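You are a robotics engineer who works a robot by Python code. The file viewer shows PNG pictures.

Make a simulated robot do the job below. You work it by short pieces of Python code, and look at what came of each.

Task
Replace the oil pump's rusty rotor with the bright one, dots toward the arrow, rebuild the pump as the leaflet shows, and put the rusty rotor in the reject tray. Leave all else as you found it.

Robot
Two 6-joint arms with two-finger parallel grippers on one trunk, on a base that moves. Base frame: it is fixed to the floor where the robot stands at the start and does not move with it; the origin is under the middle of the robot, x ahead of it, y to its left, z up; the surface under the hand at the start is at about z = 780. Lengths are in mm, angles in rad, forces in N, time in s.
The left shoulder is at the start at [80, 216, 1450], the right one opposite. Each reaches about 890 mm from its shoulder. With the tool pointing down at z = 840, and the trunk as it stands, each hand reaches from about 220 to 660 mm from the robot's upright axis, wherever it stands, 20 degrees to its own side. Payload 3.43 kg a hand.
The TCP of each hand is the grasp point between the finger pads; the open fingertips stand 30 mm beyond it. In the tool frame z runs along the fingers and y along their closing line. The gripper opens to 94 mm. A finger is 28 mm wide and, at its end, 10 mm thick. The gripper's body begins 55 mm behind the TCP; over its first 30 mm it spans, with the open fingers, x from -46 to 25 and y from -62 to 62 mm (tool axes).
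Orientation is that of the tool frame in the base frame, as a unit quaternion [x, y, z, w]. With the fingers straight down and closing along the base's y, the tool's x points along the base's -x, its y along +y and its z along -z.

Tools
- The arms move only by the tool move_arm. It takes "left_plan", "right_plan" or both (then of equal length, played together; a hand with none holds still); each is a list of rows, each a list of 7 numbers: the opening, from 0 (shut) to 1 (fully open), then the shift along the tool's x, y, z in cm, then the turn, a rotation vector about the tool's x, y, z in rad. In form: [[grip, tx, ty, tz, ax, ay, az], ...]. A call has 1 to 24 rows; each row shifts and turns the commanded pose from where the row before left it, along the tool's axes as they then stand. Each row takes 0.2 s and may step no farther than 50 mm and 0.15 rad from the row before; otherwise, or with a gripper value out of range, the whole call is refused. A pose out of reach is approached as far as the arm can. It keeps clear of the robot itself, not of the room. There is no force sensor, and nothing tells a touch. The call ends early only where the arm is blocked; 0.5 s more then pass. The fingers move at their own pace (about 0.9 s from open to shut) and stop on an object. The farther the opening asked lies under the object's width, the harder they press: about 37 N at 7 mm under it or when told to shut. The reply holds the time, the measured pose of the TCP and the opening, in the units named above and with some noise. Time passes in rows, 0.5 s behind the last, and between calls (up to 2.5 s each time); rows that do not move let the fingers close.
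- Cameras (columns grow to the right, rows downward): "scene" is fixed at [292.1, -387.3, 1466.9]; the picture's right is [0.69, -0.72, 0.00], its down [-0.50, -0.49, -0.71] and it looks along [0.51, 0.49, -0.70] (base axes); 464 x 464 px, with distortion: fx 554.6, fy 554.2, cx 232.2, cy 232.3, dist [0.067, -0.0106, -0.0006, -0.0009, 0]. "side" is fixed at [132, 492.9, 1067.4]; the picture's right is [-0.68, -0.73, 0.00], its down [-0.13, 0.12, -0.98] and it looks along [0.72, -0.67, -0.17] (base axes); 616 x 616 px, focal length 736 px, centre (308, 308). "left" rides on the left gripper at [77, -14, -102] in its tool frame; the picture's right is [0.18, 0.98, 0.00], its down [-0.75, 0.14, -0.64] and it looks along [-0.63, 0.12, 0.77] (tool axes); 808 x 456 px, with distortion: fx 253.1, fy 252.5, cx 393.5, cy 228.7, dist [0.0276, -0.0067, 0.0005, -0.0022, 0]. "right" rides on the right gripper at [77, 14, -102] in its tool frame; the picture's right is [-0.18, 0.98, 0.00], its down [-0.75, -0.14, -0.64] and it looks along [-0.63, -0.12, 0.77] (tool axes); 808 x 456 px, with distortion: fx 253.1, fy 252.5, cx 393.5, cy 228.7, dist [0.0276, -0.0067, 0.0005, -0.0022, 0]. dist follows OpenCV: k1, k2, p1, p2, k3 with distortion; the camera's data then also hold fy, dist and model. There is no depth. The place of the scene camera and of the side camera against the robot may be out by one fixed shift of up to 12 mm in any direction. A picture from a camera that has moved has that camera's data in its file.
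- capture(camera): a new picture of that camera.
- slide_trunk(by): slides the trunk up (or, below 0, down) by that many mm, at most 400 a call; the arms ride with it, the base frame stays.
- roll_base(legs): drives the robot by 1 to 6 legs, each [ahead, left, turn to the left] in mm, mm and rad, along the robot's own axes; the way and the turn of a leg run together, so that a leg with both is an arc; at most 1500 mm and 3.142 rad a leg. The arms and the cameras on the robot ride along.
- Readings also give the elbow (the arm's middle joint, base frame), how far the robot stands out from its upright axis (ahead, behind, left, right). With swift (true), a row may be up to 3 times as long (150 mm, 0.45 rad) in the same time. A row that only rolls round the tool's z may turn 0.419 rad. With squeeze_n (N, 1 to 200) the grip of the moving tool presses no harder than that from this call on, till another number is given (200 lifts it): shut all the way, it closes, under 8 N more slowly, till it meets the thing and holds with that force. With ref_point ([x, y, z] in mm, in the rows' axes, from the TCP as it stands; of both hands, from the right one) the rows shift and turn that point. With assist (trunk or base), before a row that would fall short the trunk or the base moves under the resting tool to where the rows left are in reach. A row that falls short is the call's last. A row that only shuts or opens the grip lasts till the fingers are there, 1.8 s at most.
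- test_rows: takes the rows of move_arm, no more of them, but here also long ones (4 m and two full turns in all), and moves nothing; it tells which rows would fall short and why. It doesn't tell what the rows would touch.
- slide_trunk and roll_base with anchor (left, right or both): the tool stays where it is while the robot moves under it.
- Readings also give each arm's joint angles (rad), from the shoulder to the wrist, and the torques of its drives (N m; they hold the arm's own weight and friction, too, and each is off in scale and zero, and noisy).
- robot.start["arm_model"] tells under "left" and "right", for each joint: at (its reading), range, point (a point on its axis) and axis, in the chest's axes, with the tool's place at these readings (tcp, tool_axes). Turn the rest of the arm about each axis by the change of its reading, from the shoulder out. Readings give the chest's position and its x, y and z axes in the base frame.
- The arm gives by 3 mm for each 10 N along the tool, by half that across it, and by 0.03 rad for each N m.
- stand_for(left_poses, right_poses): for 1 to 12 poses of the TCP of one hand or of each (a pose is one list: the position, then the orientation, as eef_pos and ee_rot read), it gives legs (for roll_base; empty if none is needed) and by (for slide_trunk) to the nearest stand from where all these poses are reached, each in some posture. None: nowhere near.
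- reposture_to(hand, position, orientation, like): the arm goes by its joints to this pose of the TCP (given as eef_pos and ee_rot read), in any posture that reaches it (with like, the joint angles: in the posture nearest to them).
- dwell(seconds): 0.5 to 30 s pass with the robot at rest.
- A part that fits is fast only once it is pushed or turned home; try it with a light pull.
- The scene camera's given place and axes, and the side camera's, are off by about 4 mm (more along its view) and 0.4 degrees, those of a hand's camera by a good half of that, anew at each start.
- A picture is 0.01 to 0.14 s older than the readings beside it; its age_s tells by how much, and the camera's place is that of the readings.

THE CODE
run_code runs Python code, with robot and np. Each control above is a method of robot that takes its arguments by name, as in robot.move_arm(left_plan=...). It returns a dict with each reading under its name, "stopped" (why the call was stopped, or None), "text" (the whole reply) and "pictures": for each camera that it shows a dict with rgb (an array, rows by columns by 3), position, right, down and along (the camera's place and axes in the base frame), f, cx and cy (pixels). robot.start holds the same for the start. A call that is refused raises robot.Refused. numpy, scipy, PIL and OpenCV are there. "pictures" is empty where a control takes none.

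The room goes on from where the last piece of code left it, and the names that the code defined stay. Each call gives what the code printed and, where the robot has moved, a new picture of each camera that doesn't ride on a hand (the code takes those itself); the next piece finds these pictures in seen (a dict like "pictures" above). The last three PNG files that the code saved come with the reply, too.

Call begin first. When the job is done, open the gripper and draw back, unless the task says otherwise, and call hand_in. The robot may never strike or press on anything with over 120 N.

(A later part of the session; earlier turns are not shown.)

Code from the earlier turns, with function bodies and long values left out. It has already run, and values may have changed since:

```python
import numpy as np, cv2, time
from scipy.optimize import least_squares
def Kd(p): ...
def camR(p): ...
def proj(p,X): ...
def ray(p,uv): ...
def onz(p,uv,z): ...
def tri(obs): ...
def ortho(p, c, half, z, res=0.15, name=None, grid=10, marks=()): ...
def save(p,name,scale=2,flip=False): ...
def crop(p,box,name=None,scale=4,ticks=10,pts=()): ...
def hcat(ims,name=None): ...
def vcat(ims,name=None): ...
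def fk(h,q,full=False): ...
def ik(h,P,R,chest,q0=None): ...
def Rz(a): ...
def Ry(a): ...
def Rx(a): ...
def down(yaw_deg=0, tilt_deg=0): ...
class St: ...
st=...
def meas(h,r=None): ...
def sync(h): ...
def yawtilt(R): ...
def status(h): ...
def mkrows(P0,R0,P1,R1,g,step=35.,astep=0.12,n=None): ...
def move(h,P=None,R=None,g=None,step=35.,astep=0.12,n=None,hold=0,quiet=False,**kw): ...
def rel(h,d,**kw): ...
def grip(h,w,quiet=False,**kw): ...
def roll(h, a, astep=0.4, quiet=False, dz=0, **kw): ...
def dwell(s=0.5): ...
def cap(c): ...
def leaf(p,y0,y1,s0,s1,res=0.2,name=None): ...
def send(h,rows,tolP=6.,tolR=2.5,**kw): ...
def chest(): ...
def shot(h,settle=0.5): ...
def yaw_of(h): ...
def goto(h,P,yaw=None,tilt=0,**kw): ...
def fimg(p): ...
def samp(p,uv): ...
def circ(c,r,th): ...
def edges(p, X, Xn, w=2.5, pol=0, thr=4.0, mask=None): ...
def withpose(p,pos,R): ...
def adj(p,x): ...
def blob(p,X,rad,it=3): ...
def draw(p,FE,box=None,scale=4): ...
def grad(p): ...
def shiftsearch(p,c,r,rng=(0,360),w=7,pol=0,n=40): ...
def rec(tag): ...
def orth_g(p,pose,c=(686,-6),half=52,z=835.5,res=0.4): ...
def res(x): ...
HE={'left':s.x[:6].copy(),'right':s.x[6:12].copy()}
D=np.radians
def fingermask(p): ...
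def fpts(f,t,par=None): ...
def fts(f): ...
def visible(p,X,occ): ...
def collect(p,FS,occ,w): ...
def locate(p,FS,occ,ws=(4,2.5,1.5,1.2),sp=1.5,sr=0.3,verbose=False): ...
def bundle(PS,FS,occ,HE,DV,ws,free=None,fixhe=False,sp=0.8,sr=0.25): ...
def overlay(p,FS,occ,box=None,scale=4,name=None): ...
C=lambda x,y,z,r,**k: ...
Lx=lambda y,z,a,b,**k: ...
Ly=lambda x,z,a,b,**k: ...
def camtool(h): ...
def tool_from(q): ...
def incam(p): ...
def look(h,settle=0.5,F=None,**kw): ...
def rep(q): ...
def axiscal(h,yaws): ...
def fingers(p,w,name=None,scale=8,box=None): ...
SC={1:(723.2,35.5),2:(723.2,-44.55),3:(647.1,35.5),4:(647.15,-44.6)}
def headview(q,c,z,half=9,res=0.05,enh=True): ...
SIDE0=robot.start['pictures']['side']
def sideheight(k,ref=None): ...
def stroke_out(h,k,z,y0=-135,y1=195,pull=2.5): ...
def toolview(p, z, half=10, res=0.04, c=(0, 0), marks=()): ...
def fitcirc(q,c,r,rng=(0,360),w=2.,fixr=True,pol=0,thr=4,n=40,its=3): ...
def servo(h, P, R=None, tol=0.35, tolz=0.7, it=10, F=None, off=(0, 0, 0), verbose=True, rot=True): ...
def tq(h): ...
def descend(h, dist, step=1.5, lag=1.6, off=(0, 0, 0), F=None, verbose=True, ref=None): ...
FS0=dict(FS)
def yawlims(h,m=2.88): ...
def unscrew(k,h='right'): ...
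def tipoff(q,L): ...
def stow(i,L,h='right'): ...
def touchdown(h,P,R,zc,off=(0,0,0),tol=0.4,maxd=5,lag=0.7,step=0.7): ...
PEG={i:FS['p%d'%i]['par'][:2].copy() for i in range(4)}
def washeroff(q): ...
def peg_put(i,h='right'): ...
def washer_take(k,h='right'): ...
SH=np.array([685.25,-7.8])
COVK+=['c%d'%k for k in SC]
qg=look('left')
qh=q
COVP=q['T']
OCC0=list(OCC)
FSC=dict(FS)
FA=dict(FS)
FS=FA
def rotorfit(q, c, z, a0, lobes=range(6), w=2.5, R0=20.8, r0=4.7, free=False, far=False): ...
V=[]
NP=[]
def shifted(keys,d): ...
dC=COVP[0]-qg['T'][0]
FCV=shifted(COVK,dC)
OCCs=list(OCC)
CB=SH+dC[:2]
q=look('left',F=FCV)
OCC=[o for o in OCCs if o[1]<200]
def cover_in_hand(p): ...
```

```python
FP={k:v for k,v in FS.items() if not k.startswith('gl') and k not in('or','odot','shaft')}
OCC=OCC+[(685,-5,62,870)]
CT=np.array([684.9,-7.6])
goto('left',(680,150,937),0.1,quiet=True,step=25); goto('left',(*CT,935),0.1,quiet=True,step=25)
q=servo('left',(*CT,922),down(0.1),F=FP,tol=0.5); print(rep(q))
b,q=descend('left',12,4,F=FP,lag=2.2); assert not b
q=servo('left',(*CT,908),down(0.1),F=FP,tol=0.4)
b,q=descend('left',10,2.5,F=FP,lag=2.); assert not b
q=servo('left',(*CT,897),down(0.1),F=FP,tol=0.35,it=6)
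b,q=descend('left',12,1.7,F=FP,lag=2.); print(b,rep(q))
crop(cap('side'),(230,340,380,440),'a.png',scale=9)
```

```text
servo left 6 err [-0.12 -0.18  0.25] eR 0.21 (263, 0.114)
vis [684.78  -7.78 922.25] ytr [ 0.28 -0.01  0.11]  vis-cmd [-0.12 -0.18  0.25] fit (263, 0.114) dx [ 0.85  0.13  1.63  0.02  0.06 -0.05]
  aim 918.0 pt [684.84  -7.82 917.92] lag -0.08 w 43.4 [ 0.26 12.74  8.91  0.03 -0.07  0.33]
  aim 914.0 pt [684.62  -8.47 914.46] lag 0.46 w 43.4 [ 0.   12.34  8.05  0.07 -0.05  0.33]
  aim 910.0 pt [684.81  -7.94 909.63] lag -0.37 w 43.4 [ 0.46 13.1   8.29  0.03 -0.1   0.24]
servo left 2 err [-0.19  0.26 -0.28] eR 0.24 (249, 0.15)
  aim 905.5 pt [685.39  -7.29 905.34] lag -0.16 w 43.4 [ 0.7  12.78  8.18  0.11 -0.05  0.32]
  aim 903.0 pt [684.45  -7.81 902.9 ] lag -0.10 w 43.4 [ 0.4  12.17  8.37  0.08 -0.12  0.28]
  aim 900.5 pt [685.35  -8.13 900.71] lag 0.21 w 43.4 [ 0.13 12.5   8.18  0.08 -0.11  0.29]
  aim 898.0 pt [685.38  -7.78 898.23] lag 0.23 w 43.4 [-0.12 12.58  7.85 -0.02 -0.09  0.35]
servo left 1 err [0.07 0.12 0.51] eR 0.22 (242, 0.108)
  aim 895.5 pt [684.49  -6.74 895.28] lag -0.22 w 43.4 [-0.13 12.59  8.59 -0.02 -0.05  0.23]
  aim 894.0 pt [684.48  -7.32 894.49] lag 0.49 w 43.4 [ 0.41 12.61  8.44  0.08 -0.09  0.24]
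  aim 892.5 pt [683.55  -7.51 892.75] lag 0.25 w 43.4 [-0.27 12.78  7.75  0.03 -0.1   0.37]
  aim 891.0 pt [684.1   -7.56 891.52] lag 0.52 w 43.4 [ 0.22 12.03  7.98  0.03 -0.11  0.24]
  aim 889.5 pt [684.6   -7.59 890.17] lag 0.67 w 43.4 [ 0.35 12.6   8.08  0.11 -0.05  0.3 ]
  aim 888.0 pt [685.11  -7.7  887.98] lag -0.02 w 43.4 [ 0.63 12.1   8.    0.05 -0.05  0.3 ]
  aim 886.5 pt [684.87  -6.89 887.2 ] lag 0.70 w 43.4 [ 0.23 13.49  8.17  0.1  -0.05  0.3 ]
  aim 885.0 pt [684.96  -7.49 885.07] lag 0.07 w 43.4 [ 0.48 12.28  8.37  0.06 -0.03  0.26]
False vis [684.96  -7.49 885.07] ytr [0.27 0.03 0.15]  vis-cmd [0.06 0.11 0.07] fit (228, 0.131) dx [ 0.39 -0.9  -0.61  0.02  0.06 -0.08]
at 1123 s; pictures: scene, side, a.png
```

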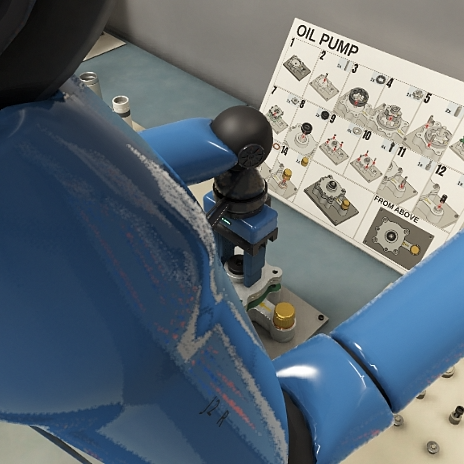

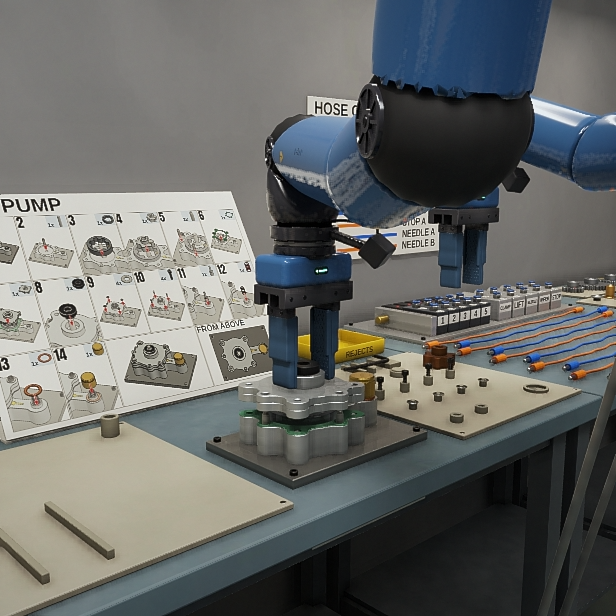

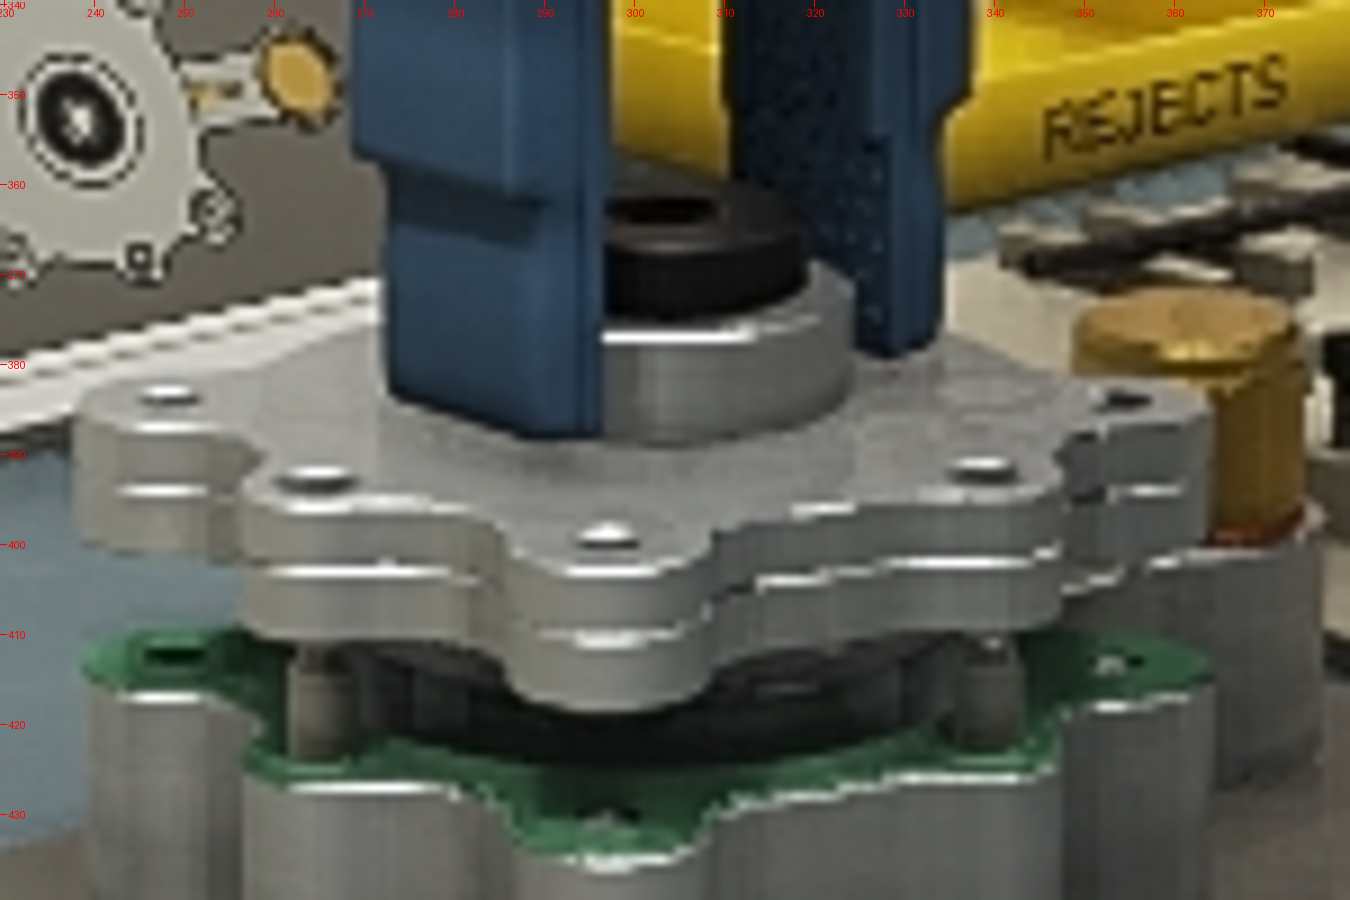

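```python
b,q=descend('left',20,1.5,F=FP,lag=2.4); print(b,rep(q))
crop(cap('side'),(230,340,380,440),'a.png',scale=9)
```

```text
aim 883.6 pt [683.82  -7.4  883.55] lag -0.02 w 43.4 [ 0.37 12.74  8.12  0.1  -0.09  0.17]
  aim 882.1 pt [684.25  -7.53 882.28] lag 0.14 w 43.4 [ 0.7  12.84  7.95  0.09 -0.07  0.32]
  aim 880.7 pt [684.44  -7.53 881.07] lag 0.35 w 43.4 [ 0.18 12.58  7.83  0.06 -0.09  0.29]
  aim 879.3 pt [684.22  -8.2  879.65] lag 0.36 w 43.4 [ 0.86 12.37  8.22  0.05 -0.14  0.21]
  aim 877.9 pt [684.28  -7.64 878.01] lag 0.15 w 43.4 [ 0.69 13.28  8.06  0.08 -0.04  0.25]
  aim 876.4 pt [684.37  -8.07 875.78] lag -0.64 w 43.4 [-0.55 11.71  8.03  0.43 -0.16  0.35]
  aim 875.0 pt [684.33  -8.15 874.52] lag -0.48 w 43.4 [ 0.2  12.34  8.03  0.05 -0.08  0.3 ]
  aim 873.6 pt [684.33  -8.21 873.24] lag -0.33 w 43.4 [-0.62 12.66  8.13  0.54 -0.14  0.32]
  aim 872.1 pt [684.23  -8.06 872.78] lag 0.63 w 43.4 [-0.98 12.25  8.26  0.44 -0.23  0.37]
  aim 870.7 pt [684.32  -8.22 871.53] lag 0.81 w 43.4 [-0.59 11.94  7.89  0.72 -0.14  0.33]
  aim 869.3 pt [684.43  -8.07 869.45] lag 0.16 w 43.4 [ 0.78 13.24  7.51  0.1   0.15  0.32]
  aim 867.9 pt [684.39  -8.01 869.41] lag 1.56 w 43.4 [ 0.4  10.41  6.72 -0.18 -0.41  0.32]
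  aim 866.4 pt [684.34  -7.95 869.41] lag 2.98 w 43.4 [ 1.39  9.53  5.71 -0.1  -0.38  0.25]
True vis [684.34  -7.95 869.41] ytr [0.19 0.05 0.12]  vis-cmd [-0.56 -0.35  2.98] fit (212, 0.146) dx [ 0.92 -0.82 -0.18  0.03  0.08 -0.07]
at 1136 s; pictures: scene, side, a.png
```

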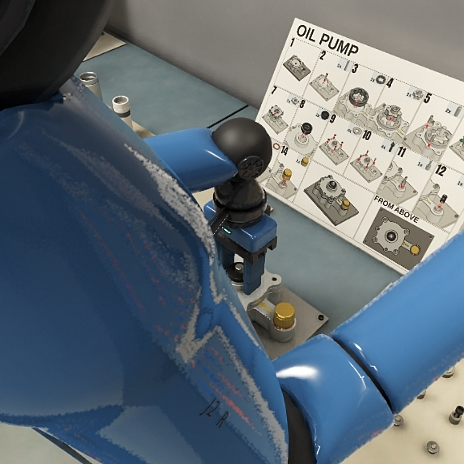

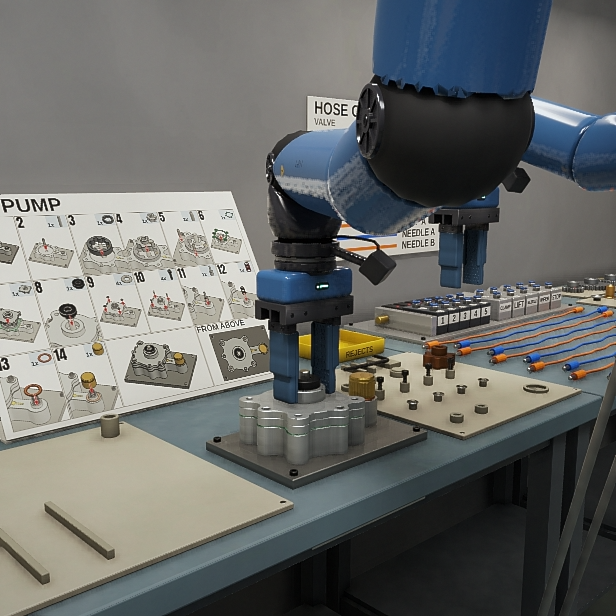

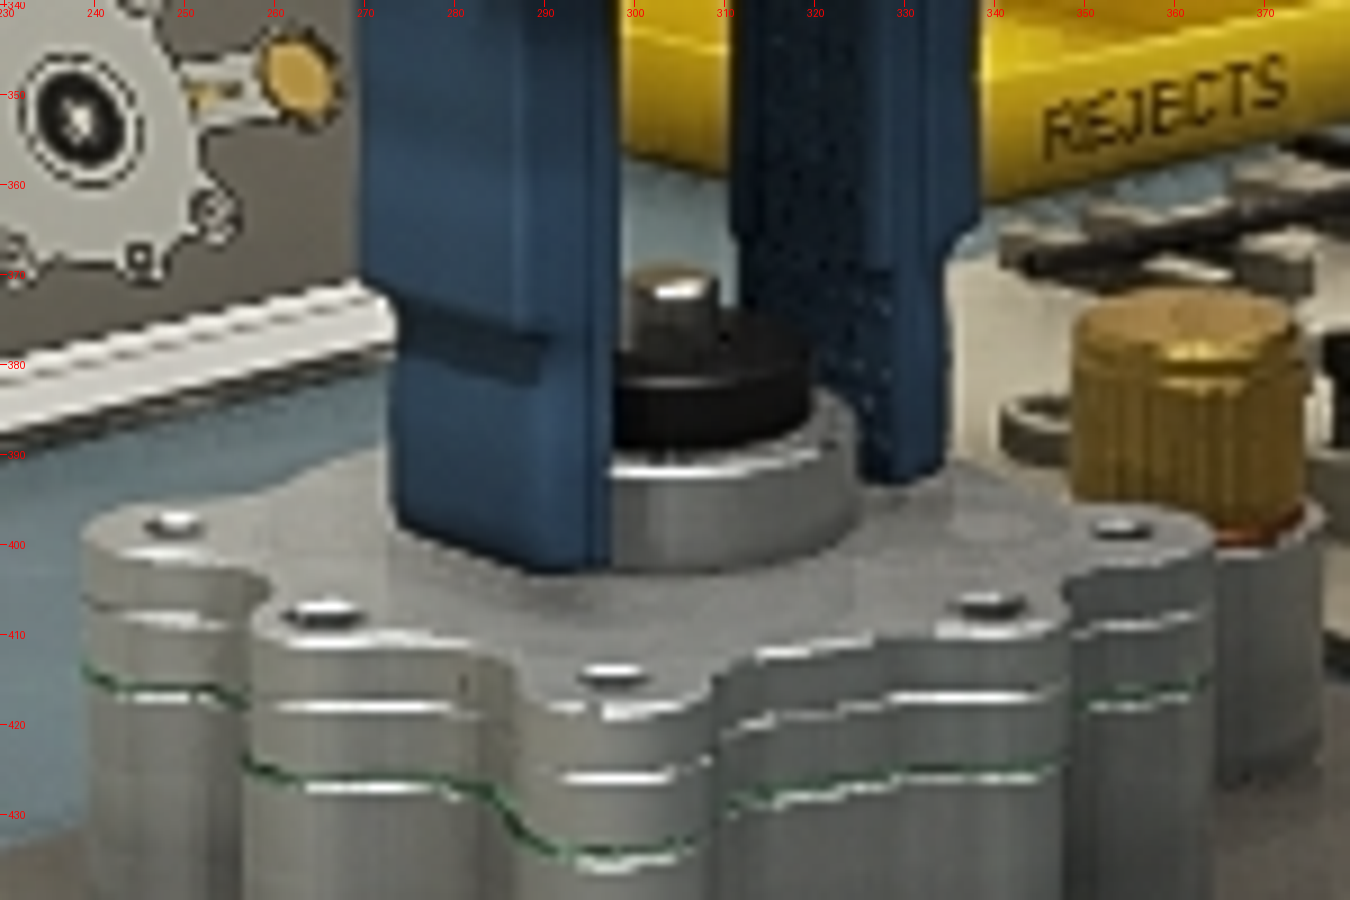

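```python
move('left',(*CT,869.6),quiet=True)
q=servo('left',(*CT,869.5),down(0.1),F=FP,tol=0.25,tolz=0.5,it=8,rot=False); print(rep(q))
grip('left',58,quiet=True); rel('left',(0,0,45),quiet=True,step=15)
OCC=list(OCC0); FP={k:v for k,v in FSC.items() if k not in COVK+['lbL','rl1','rl2']}
goto('left',(715,-8,915),0,quiet=True); qc2=look('left',F=FP); print(rep(qc2))
def covercheck(q):
    o={}
    for k in SC: o[k]=fitcirc(q,(*SC[k],836),3.6)[0]; 
    print('holes',{k:(None if v is None else np.round(v[:2]-SC[k],2)) for k,v in o.items()})
    print('dowel holes',fitcirc(q,(685.03,44.61,836),4.72)[0][:2]-(685.03,44.61),fitcirc(q,(636.98,-12.49,836.1),4.76)[0][:2]-(636.98,-12.49))
covercheck(qc2)
ortho(qc2,(685,-5),62,836,0.12,'b.png')
goto('left',(700,120,940),0,quiet=True); goto('left',(700,290,950),0,quiet=True)
s=cap('side'); vcat([crop(SIDE0,(230,360,380,440),scale=8),crop(s,(230,360,380,440),scale=8)],'a.png')
```

```text
servo left 4 err [-0.14  0.17 -0.09] eR 0.19 (212, 0.195)
vis [684.76  -7.43 869.41] ytr [0.26 0.02 0.11]  vis-cmd [-0.14  0.17 -0.09] fit (212, 0.195) dx [ 0.66 -0.02  0.69  0.04  0.13 -0.09]
vis [714.97  -8.37 914.09] ytr [ 0.28 -0.03  0.15]  vis-cmd [-0.03 -0.37 -0.91] fit (236, 0.117) dx [ 0.21  0.96 -1.26 -0.03  0.01 -0.06]
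holes {1: array([-0.18,  0.49]), 2: array([0.66, 0.31]), 3: array([-0.16,  0.25]), 4: array([ 0.23, -0.24])}
dowel holes [0.07 0.22] [ 0.18 -0.05]
at 1147 s; pictures: scene, side, b.png, a.png
```

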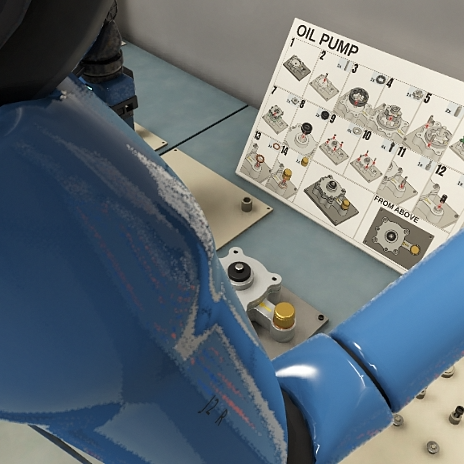

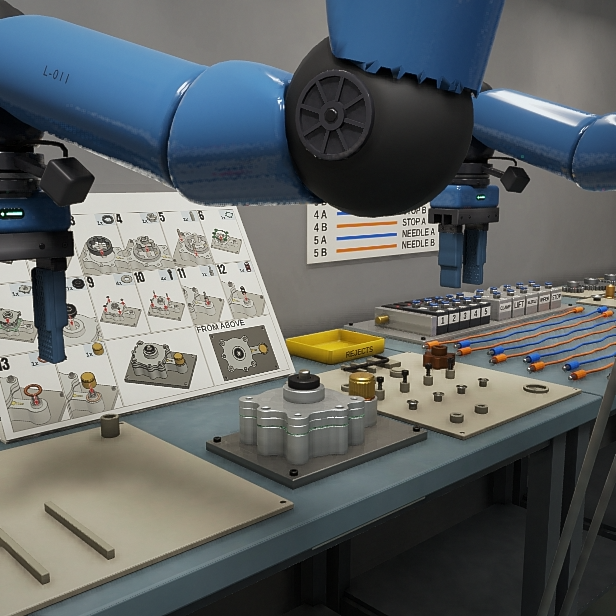

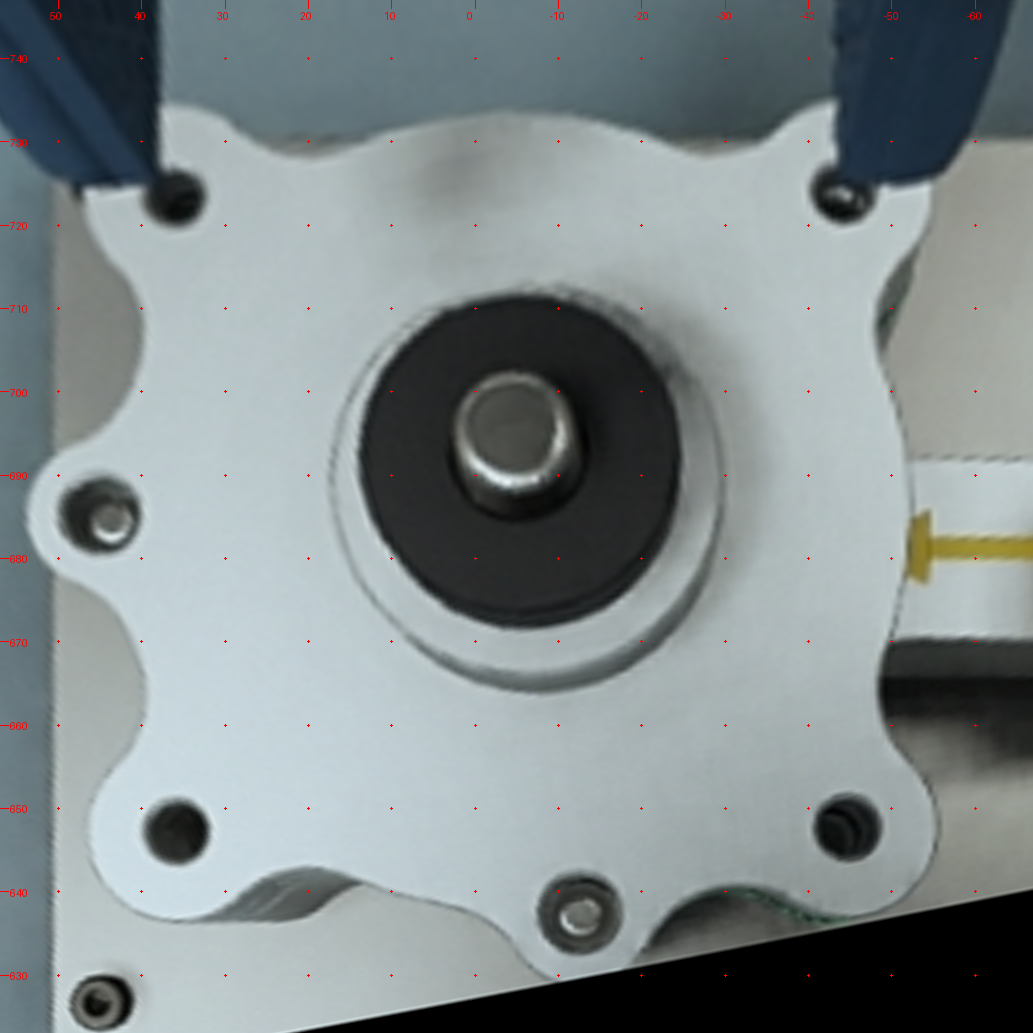

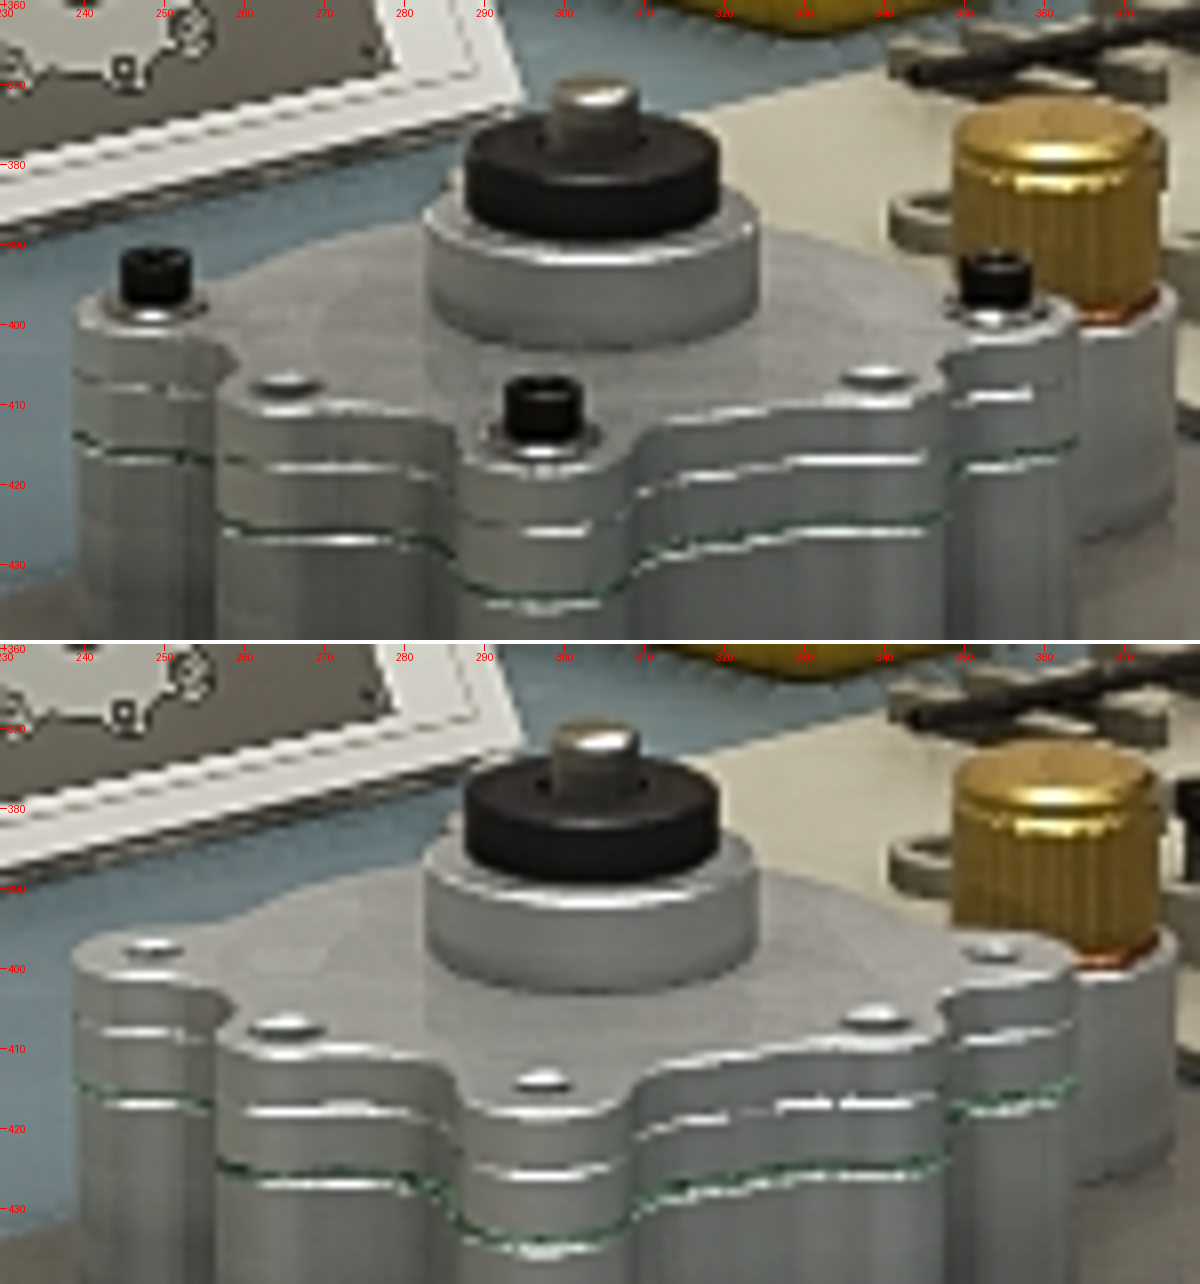

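```python
FS={k:v for k,v in FSC.items() if k not in ['lbL','rl1','rl2']}
FS['ped']=FA.get('ped',None) or C(797.6,-292.86,794.93,12.12,thr=3.); FS.pop('ped')
OCC=[o for o in OCC0 if not (o[2]==5.5)]
def score(q,F):
    E=collect(q,F,OCC,1.5)
    return sum(np.exp(-(((proj(q,fpts(F[k],t))-uv)*n).sum(1))**2/(2*0.35**2)).sum() for k,t,uv,n in E)
def look(h,settle=0.5,F=None,**kw):
    F=FS if F is None else F
    p=shot(h,settle); p['cmd']=st.cmd[h]; p['_mask']=fingermask(p); fimg(p)
    p1=adj(p,HE[h]); q=locate(p1,F,OCC,**kw); q['T']=tool_from(q)
    d=st.cmd[h][0]-tool_from(p1)[0]; d2=st.cmd[h][0]-q['T'][0]
    if np.linalg.norm(d2)>0.9 and np.linalg.norm(d)<5:
        q2=locate(withpose(p1,p1['position']+d,camR(p1)),F,OCC,ws=(2,1.5,1.2),**kw); q2['T']=tool_from(q2)
        if np.linalg.norm(q2['T'][0]-q['T'][0])>0.25 and score(q2,F)>score(q,F): q=q2
    return q
def washer_at(q,c,z):
    a=fitcirc(q,(c[0],c[1],z),3.5,w=2.); b=fitcirc(q,(c[0],c[1],z),7.2,w=2.)
    return a,b
def peg_take(i,h='right'):
    P=st.cmd[h][0]; goto(h,(P[0],P[1],max(P[2],905)),0,quiet=True); grip(h,22,quiet=True)
    goto(h,(P[0],min(P[1],-150),905),0,quiet=True); goto(h,(*PEG[i],870),0,quiet=True)
    q=servo(h,(*PEG[i],845),down(0),tol=0.8,it=3,verbose=False)
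    a,b=washer_at(q,PEG[i],795.3); print('on peg',a[0][:2]-PEG[i],a[1:],b[0][:2]-PEG[i],b[1:])
    c=a[0][:2] if np.linalg.norm(a[0][:2]-PEG[i])<1.5 else PEG[i]
    servo(h,(*c,830),down(0),tol=0.6,it=3,off=(0,-0.35,0),verbose=False)
    q=servo(h,(*c,824.2),down(0),tol=0.6,tolz=0.3,it=7,off=(0,-0.35,0))
    grip(h,0,squeeze_n=12,quiet=True); q=look(h); print('closed',q['w'],q['T'][0])
    assert 13.5<q['w']<15.5
    rel(h,(0,0,5),quiet=True,step=5); rel(h,(0,0,30),quiet=True,step=15)
    q=look(h); off=washeroff(q); off[2]=0
    FS['p%d'%i]=FA0['p%d'%i]
    return off,q
FA0={'p%d'%i:C(*PEG[i],793.8,5.25,thr=3.) for i in range(4)}
off,q=peg_take(3)
toolview(q,30,marks=[(off[0],off[1],7.2),(off[0],off[1],3.5)]).save('a.png')
```

```text
on peg [-0.9   0.65] (40, 0.17050020990550308) [-0.13  0.62] (25, 0.26239037286650785)
servo right 1 err [-0.09  0.42  0.09] eR 0.32 (125, 0.155)
closed 2.5 [ 685.   -339.01  826.92]
Traceback (most recent call last):
  File "code66", line 35, in <module>
    off,q=peg_take(3)
          ~~~~~~~~^^^
  File "code66", line 29, in peg_take
    assert 13.5<q['w']<15.5
           ^^^^^^^^^^^^^^^^
AssertionError
at 1158 s; pictures: scene, side
```

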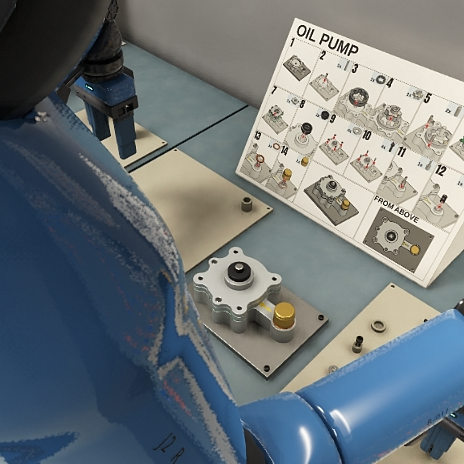

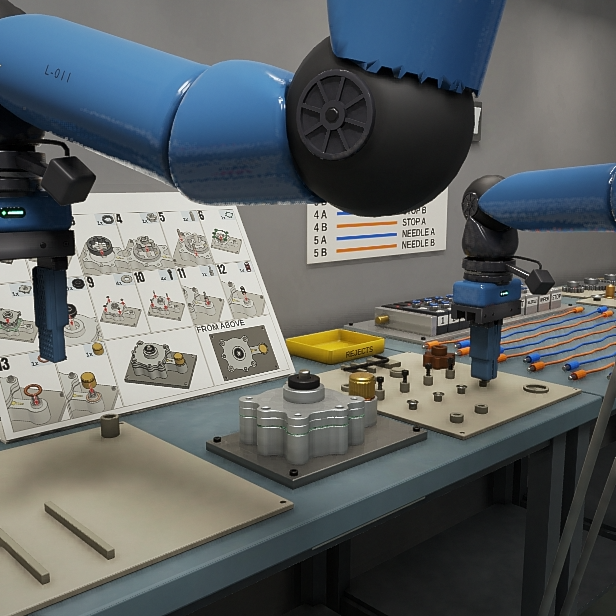

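```python
q0=look('right'); print(rep(q0), meas('right')[0])
s0=crop(cap('side'),(450,360,520,410),scale=10)
grip('right',24,quiet=True); q1=look('right'); print(rep(q1)); rel('right',(0,0,15),quiet=True); q=look('right'); print(rep(q))
vcat([overlay(q1,FS,OCC,scale=2),hcat([s0,crop(cap('side'),(450,360,520,410),scale=10)])],'a.png')
```

```text
vis [ 684.99 -339.01  826.91] ytr [ 0.16  0.18 -0.5 ]  vis-cmd [ 0.39 -0.31  2.71] fit (126, 0.176) dx [-0.71  0.88 -0.73 -0.01  0.02 -0.01] [ 684.4 -339.3  828.5]
vis [ 684.41 -338.47  824.19] ytr [ 0.15 -0.09 -0.14]  vis-cmd [-0.19  0.23 -0.01] fit (126, 0.132) dx [-1.15 -0.55  0.63  0.   -0.   -0.02]
vis [ 684.15 -337.73  838.28] ytr [ 0.14 -0.08 -0.11]  vis-cmd [-0.45  0.97 -0.92] fit (147, 0.156) dx [-0.68 -0.68 -0.39  0.01  0.02 -0.04]
at 1161 s; pictures: scene, side, a.png
```

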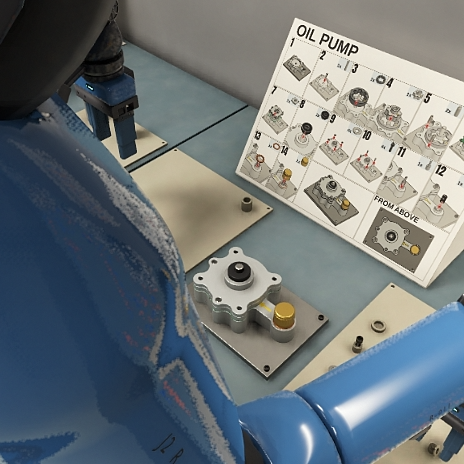

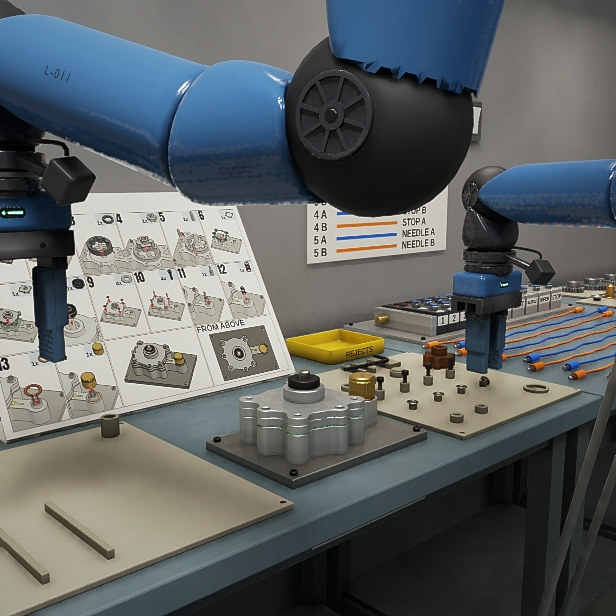

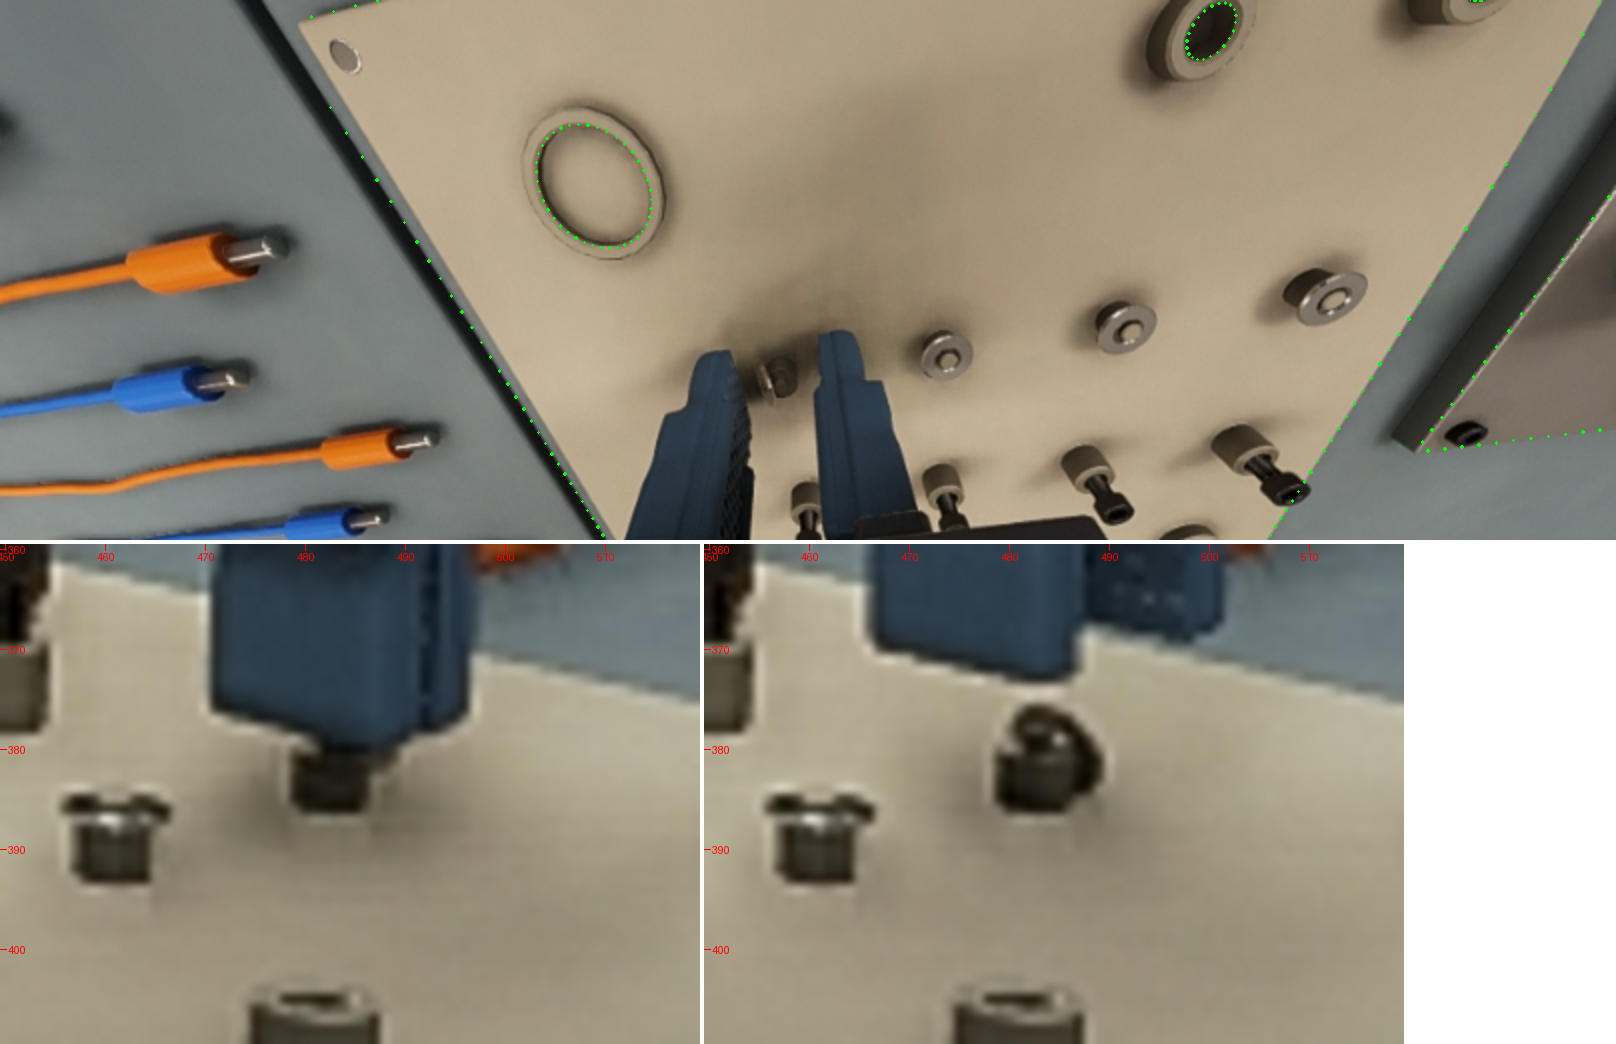

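```python
FS.pop('rbR',None); FS['rbR']=Lx(-424.7,785,600,880); FS['rbR']['par'][2]=0.8
rel('right',(0,0,20),quiet=True); grip('right',50,quiet=True)
WV=[]
for P,yaw in [((700,-340,848),0),((685,-320,848),90),((685,-355,848),-90),((670,-340,848),170)]:
    goto('right',(*st.cmd['right'][0][:2],875),quiet=True); goto('right',(P[0],P[1],875),yaw,quiet=True); goto('right',P,yaw,quiet=True); WV.append(look('right')); print(rep(WV[-1]))
V=[]
for q in WV:
    u=proj(q,(*PEG[3],793))[0]; V.append(crop(q,(u[0]-22,u[1]-22,u[0]+22,u[1]+22),scale=9,pts=proj(q,circ((*PEG[3],793.8),5.2,D(np.arange(0,360,30))))))
hcat(V,'a.png'); overlay(WV[1],FS,OCC,scale=2,name='b.png')
```

```text
vis [ 698.49 -337.79  848.14] ytr [ 0.19 -0.06 -0.2 ]  vis-cmd [-1.51  2.21  0.14] fit (156, 0.131) dx [-1.26 -0.64 -0.62 -0.02 -0.02 -0.01]
vis [ 684.65 -319.48  847.17] ytr [90.12 -0.03 -0.09]  vis-cmd [-0.35  0.52 -0.83] fit (111, 0.161) dx [ 0.45 -0.19  0.92  0.   -0.03  0.06]
vis [ 684.24 -351.72  848.19] ytr [-89.77   0.06  -0.04]  vis-cmd [-0.76  3.28  0.19] fit (99, 0.059) dx [-1.15 -1.13  0.1   0.   -0.    0.02]
NOTE ['right hand out of reach, approached as far as the arm can: row 12 (row 12: joint 6 at its end (1 is at the shoulder); short by 1.0 mm and 0.244 rad)']
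HALT None right t=1177 P=[ 685.2 -354.3  875. ] ytr=[156.1   -0.02   0.11] dP=[0.2 0.7 0. ] dR=[ -0.11   0.01 -13.9 ] w=50.2 q=[ 0.28  0.06  0.    1.59 -0.   -1.66 -3.01]
Traceback (most recent call last):
  File "code68", line 6, in <module>
    goto('right',(*st.cmd['right'][0][:2],875),quiet=True); goto('right',(P[0],P[1],875),yaw,quiet=True); goto('right',P,yaw,quiet=True); WV.append(look('right')); print(rep(WV[-1]))
                                                            ~~~~^^^^^^^^^^^^^^^^^^^^^^^^^^^^^^^^^^^^^^^^
  File "code12", line 10, in goto
    roll(h,-np.radians(yaw-y0),quiet=True)
    ~~~~^^^^^^^^^^^^^^^^^^^^^^^^^^^^^^^^^^
RuntimeError: halt
at 1177 s; pictures: scene, side
```

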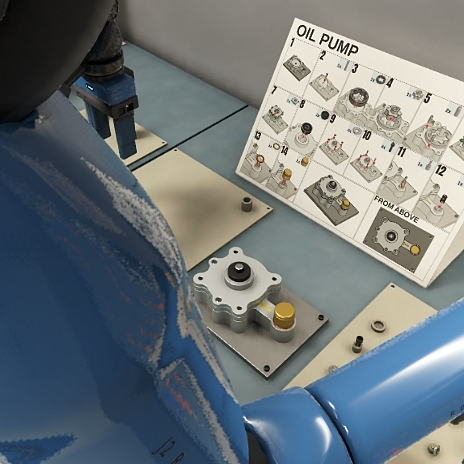

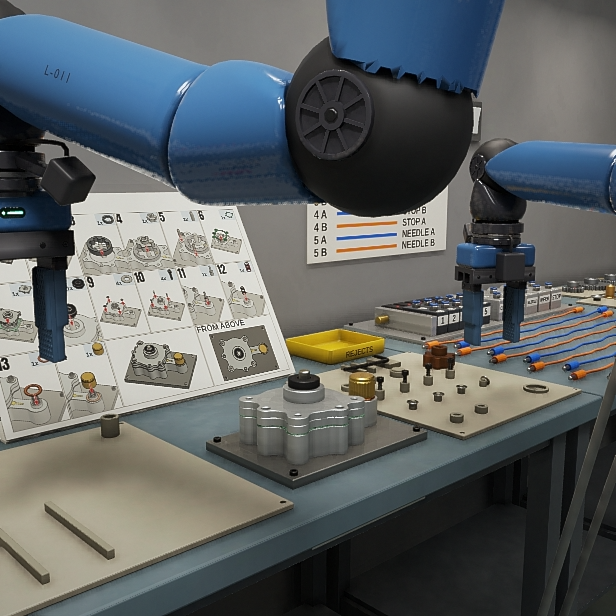

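```python
goto('right',(672,-335,870),150,quiet=True); goto('right',(672,-335,848),150,quiet=True); WV.append(look('right')); print(rep(WV[-1]))
goto('right',(672,-335,875),quiet=True)
V=[]
for q in WV:
    u=proj(q,(*PEG[3],793))[0]; V.append(crop(q,(u[0]-22,u[1]-22,u[0]+22,u[1]+22),scale=9,pts=proj(q,circ((*PEG[3],793.8),5.2,D(np.arange(0,360,30))))))
hcat(V,'a.png'); overlay(WV[1],FS,OCC,scale=2,name='b.png')
```

```text
vis [ 669.44 -335.98  847.54] ytr [149.89   0.07   0.07]  vis-cmd [-2.56 -0.98 -0.46] fit (313, 0.202) dx [ 2.02  0.32 -0.98 -0.01  0.02 -0.01]
at 1180 s; pictures: scene, side, a.png, b.png
```

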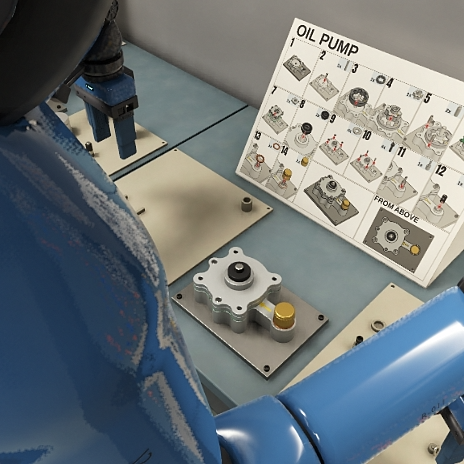

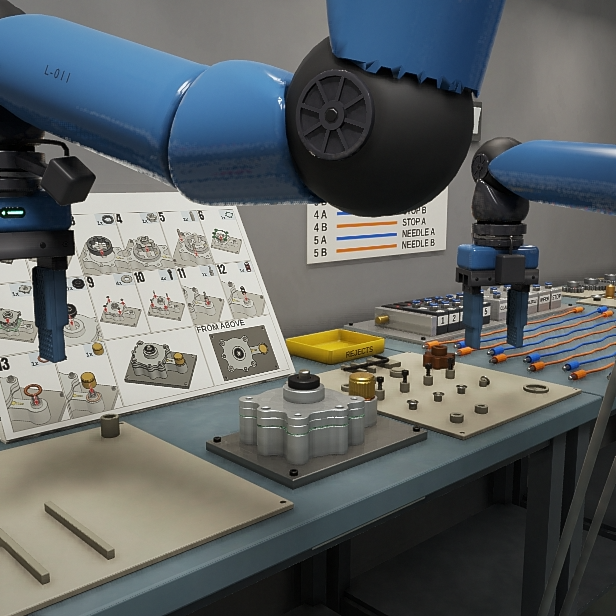

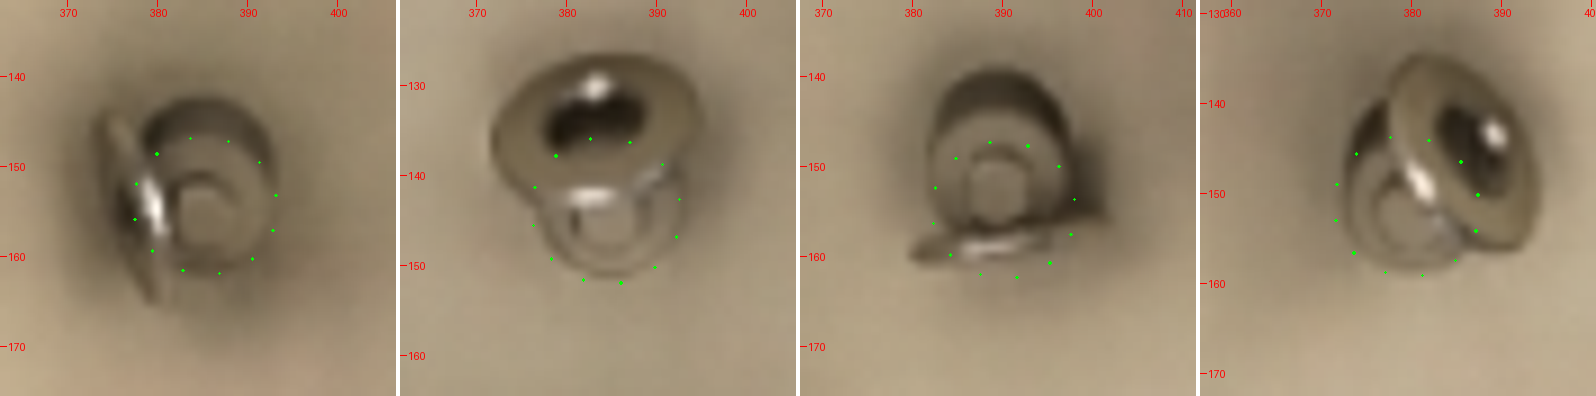

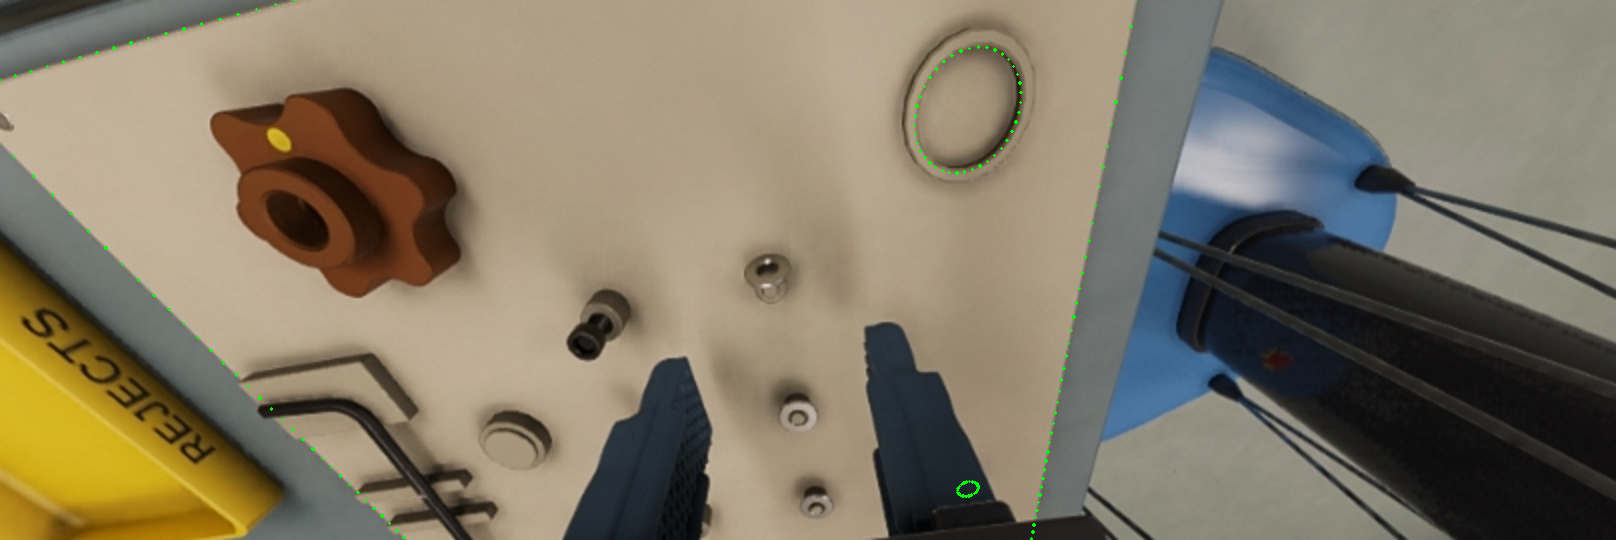

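```python
from scipy.spatial import ConvexHull
def wpts(x,r,s,th):
    # x: centre(3), azimuth of the downhill direction, slope
    az,sl=D(x[3]),D(x[4]); dn=np.array([np.cos(az)*np.cos(sl),np.sin(az)*np.cos(sl),-np.sin(sl)]); hz=np.array([-np.sin(az),np.cos(az),0]); n=np.cross(dn,hz)
    if n[2]<0: n=-n
    return x[:3]+s*n+r*(np.cos(th)[:,None]*dn+np.sin(th)[:,None]*hz)
# tie each view to the peg's seat
WQ=[]
for q,rng in zip(WV,[(-10,190),(20,160),(0,180),(10,170)]):
    best=None
    for dy in (-1,0,1,2):
        for dx in (-1,0,1):
            x,n,m=fitcirc(q,(PEG[3][0]+dx,PEG[3][1]+dy,793.8),5.25,rng,w=1.2,thr=2.5)
            if x is not None and (best is None or n/(m+.15)>best[0]): best=(n/(m+.15),x,n,m)
    print(best[1][:2]-PEG[3],best[2:]); WQ.append(withpose(q,q['position']-np.r_[best[1][:2]-PEG[3],0],camR(q)))
th=D(np.arange(0,360,15))
x=np.array([685.5,-346,791.9,-90,66.7])
def show(x):
    V=[]
    for q in WQ:
        u=proj(q,(*PEG[3],793))[0]; V.append(crop(q,(u[0]-20,u[1]-22,u[0]+20,u[1]+18),scale=10,ticks=0,pts=proj(q,np.r_[circ((*PEG[3],793.8),5.25,D(np.arange(0,360,45))),wpts(x,7.2,0.8,th),wpts(x,3.5,0.8,th)])))
    return hcat(V)
a=show(x)
for w in (2.5,1.5,1.2):
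    E=[]
    for i in (1,3):
        t=D(np.arange(-120,121,8)); uv,n,ok,s=edges(WQ[i],wpts(x,7.2,0.3,t),wpts(x,7.2,0.3,t+.01),w,0,3.); E.append((i,t[ok],uv[ok],n[ok],7.2,0.3))
    for i in (0,):
        t=D(np.arange(-70,71,8)); uv,n,ok,s=edges(WQ[i],wpts(x,7.2,0.8,t),wpts(x,7.2,0.8,t+.01),w,0,3.); E.append((i,t[ok],uv[ok],n[ok],7.2,0.8))
    f=lambda y: np.r_[np.concatenate([((proj(WQ[i],wpts(y,r,s,t))-uv)*n).sum(1) for i,t,uv,n,r,s in E]),(y[2]-785-7.2*np.sin(D(y[4]))-0.8*np.cos(D(y[4])))*3,(y[4]-66.7)/4]
    x=least_squares(f,x,loss='cauchy',f_scale=0.5).x; print(x)
vcat([a,show(x)],'a.png'); WX=x
```

```text
[-0.39 -0.73] (40, 0.2064296657612506)
[-0.37 -0.26] (40, 0.09087319011894521)
[-0.06  2.2 ] (40, 0.14190927980151424)
[-0.07 -0.42] (40, 0.13789151126723076)
[ 685.5  -344.56  792.7   -89.27   65.17]
[ 685.54 -344.51  791.96  -88.53   67.64]
[ 685.59 -344.59  791.92  -88.05   68.96]
at 1180 s; pictures: a.png
```

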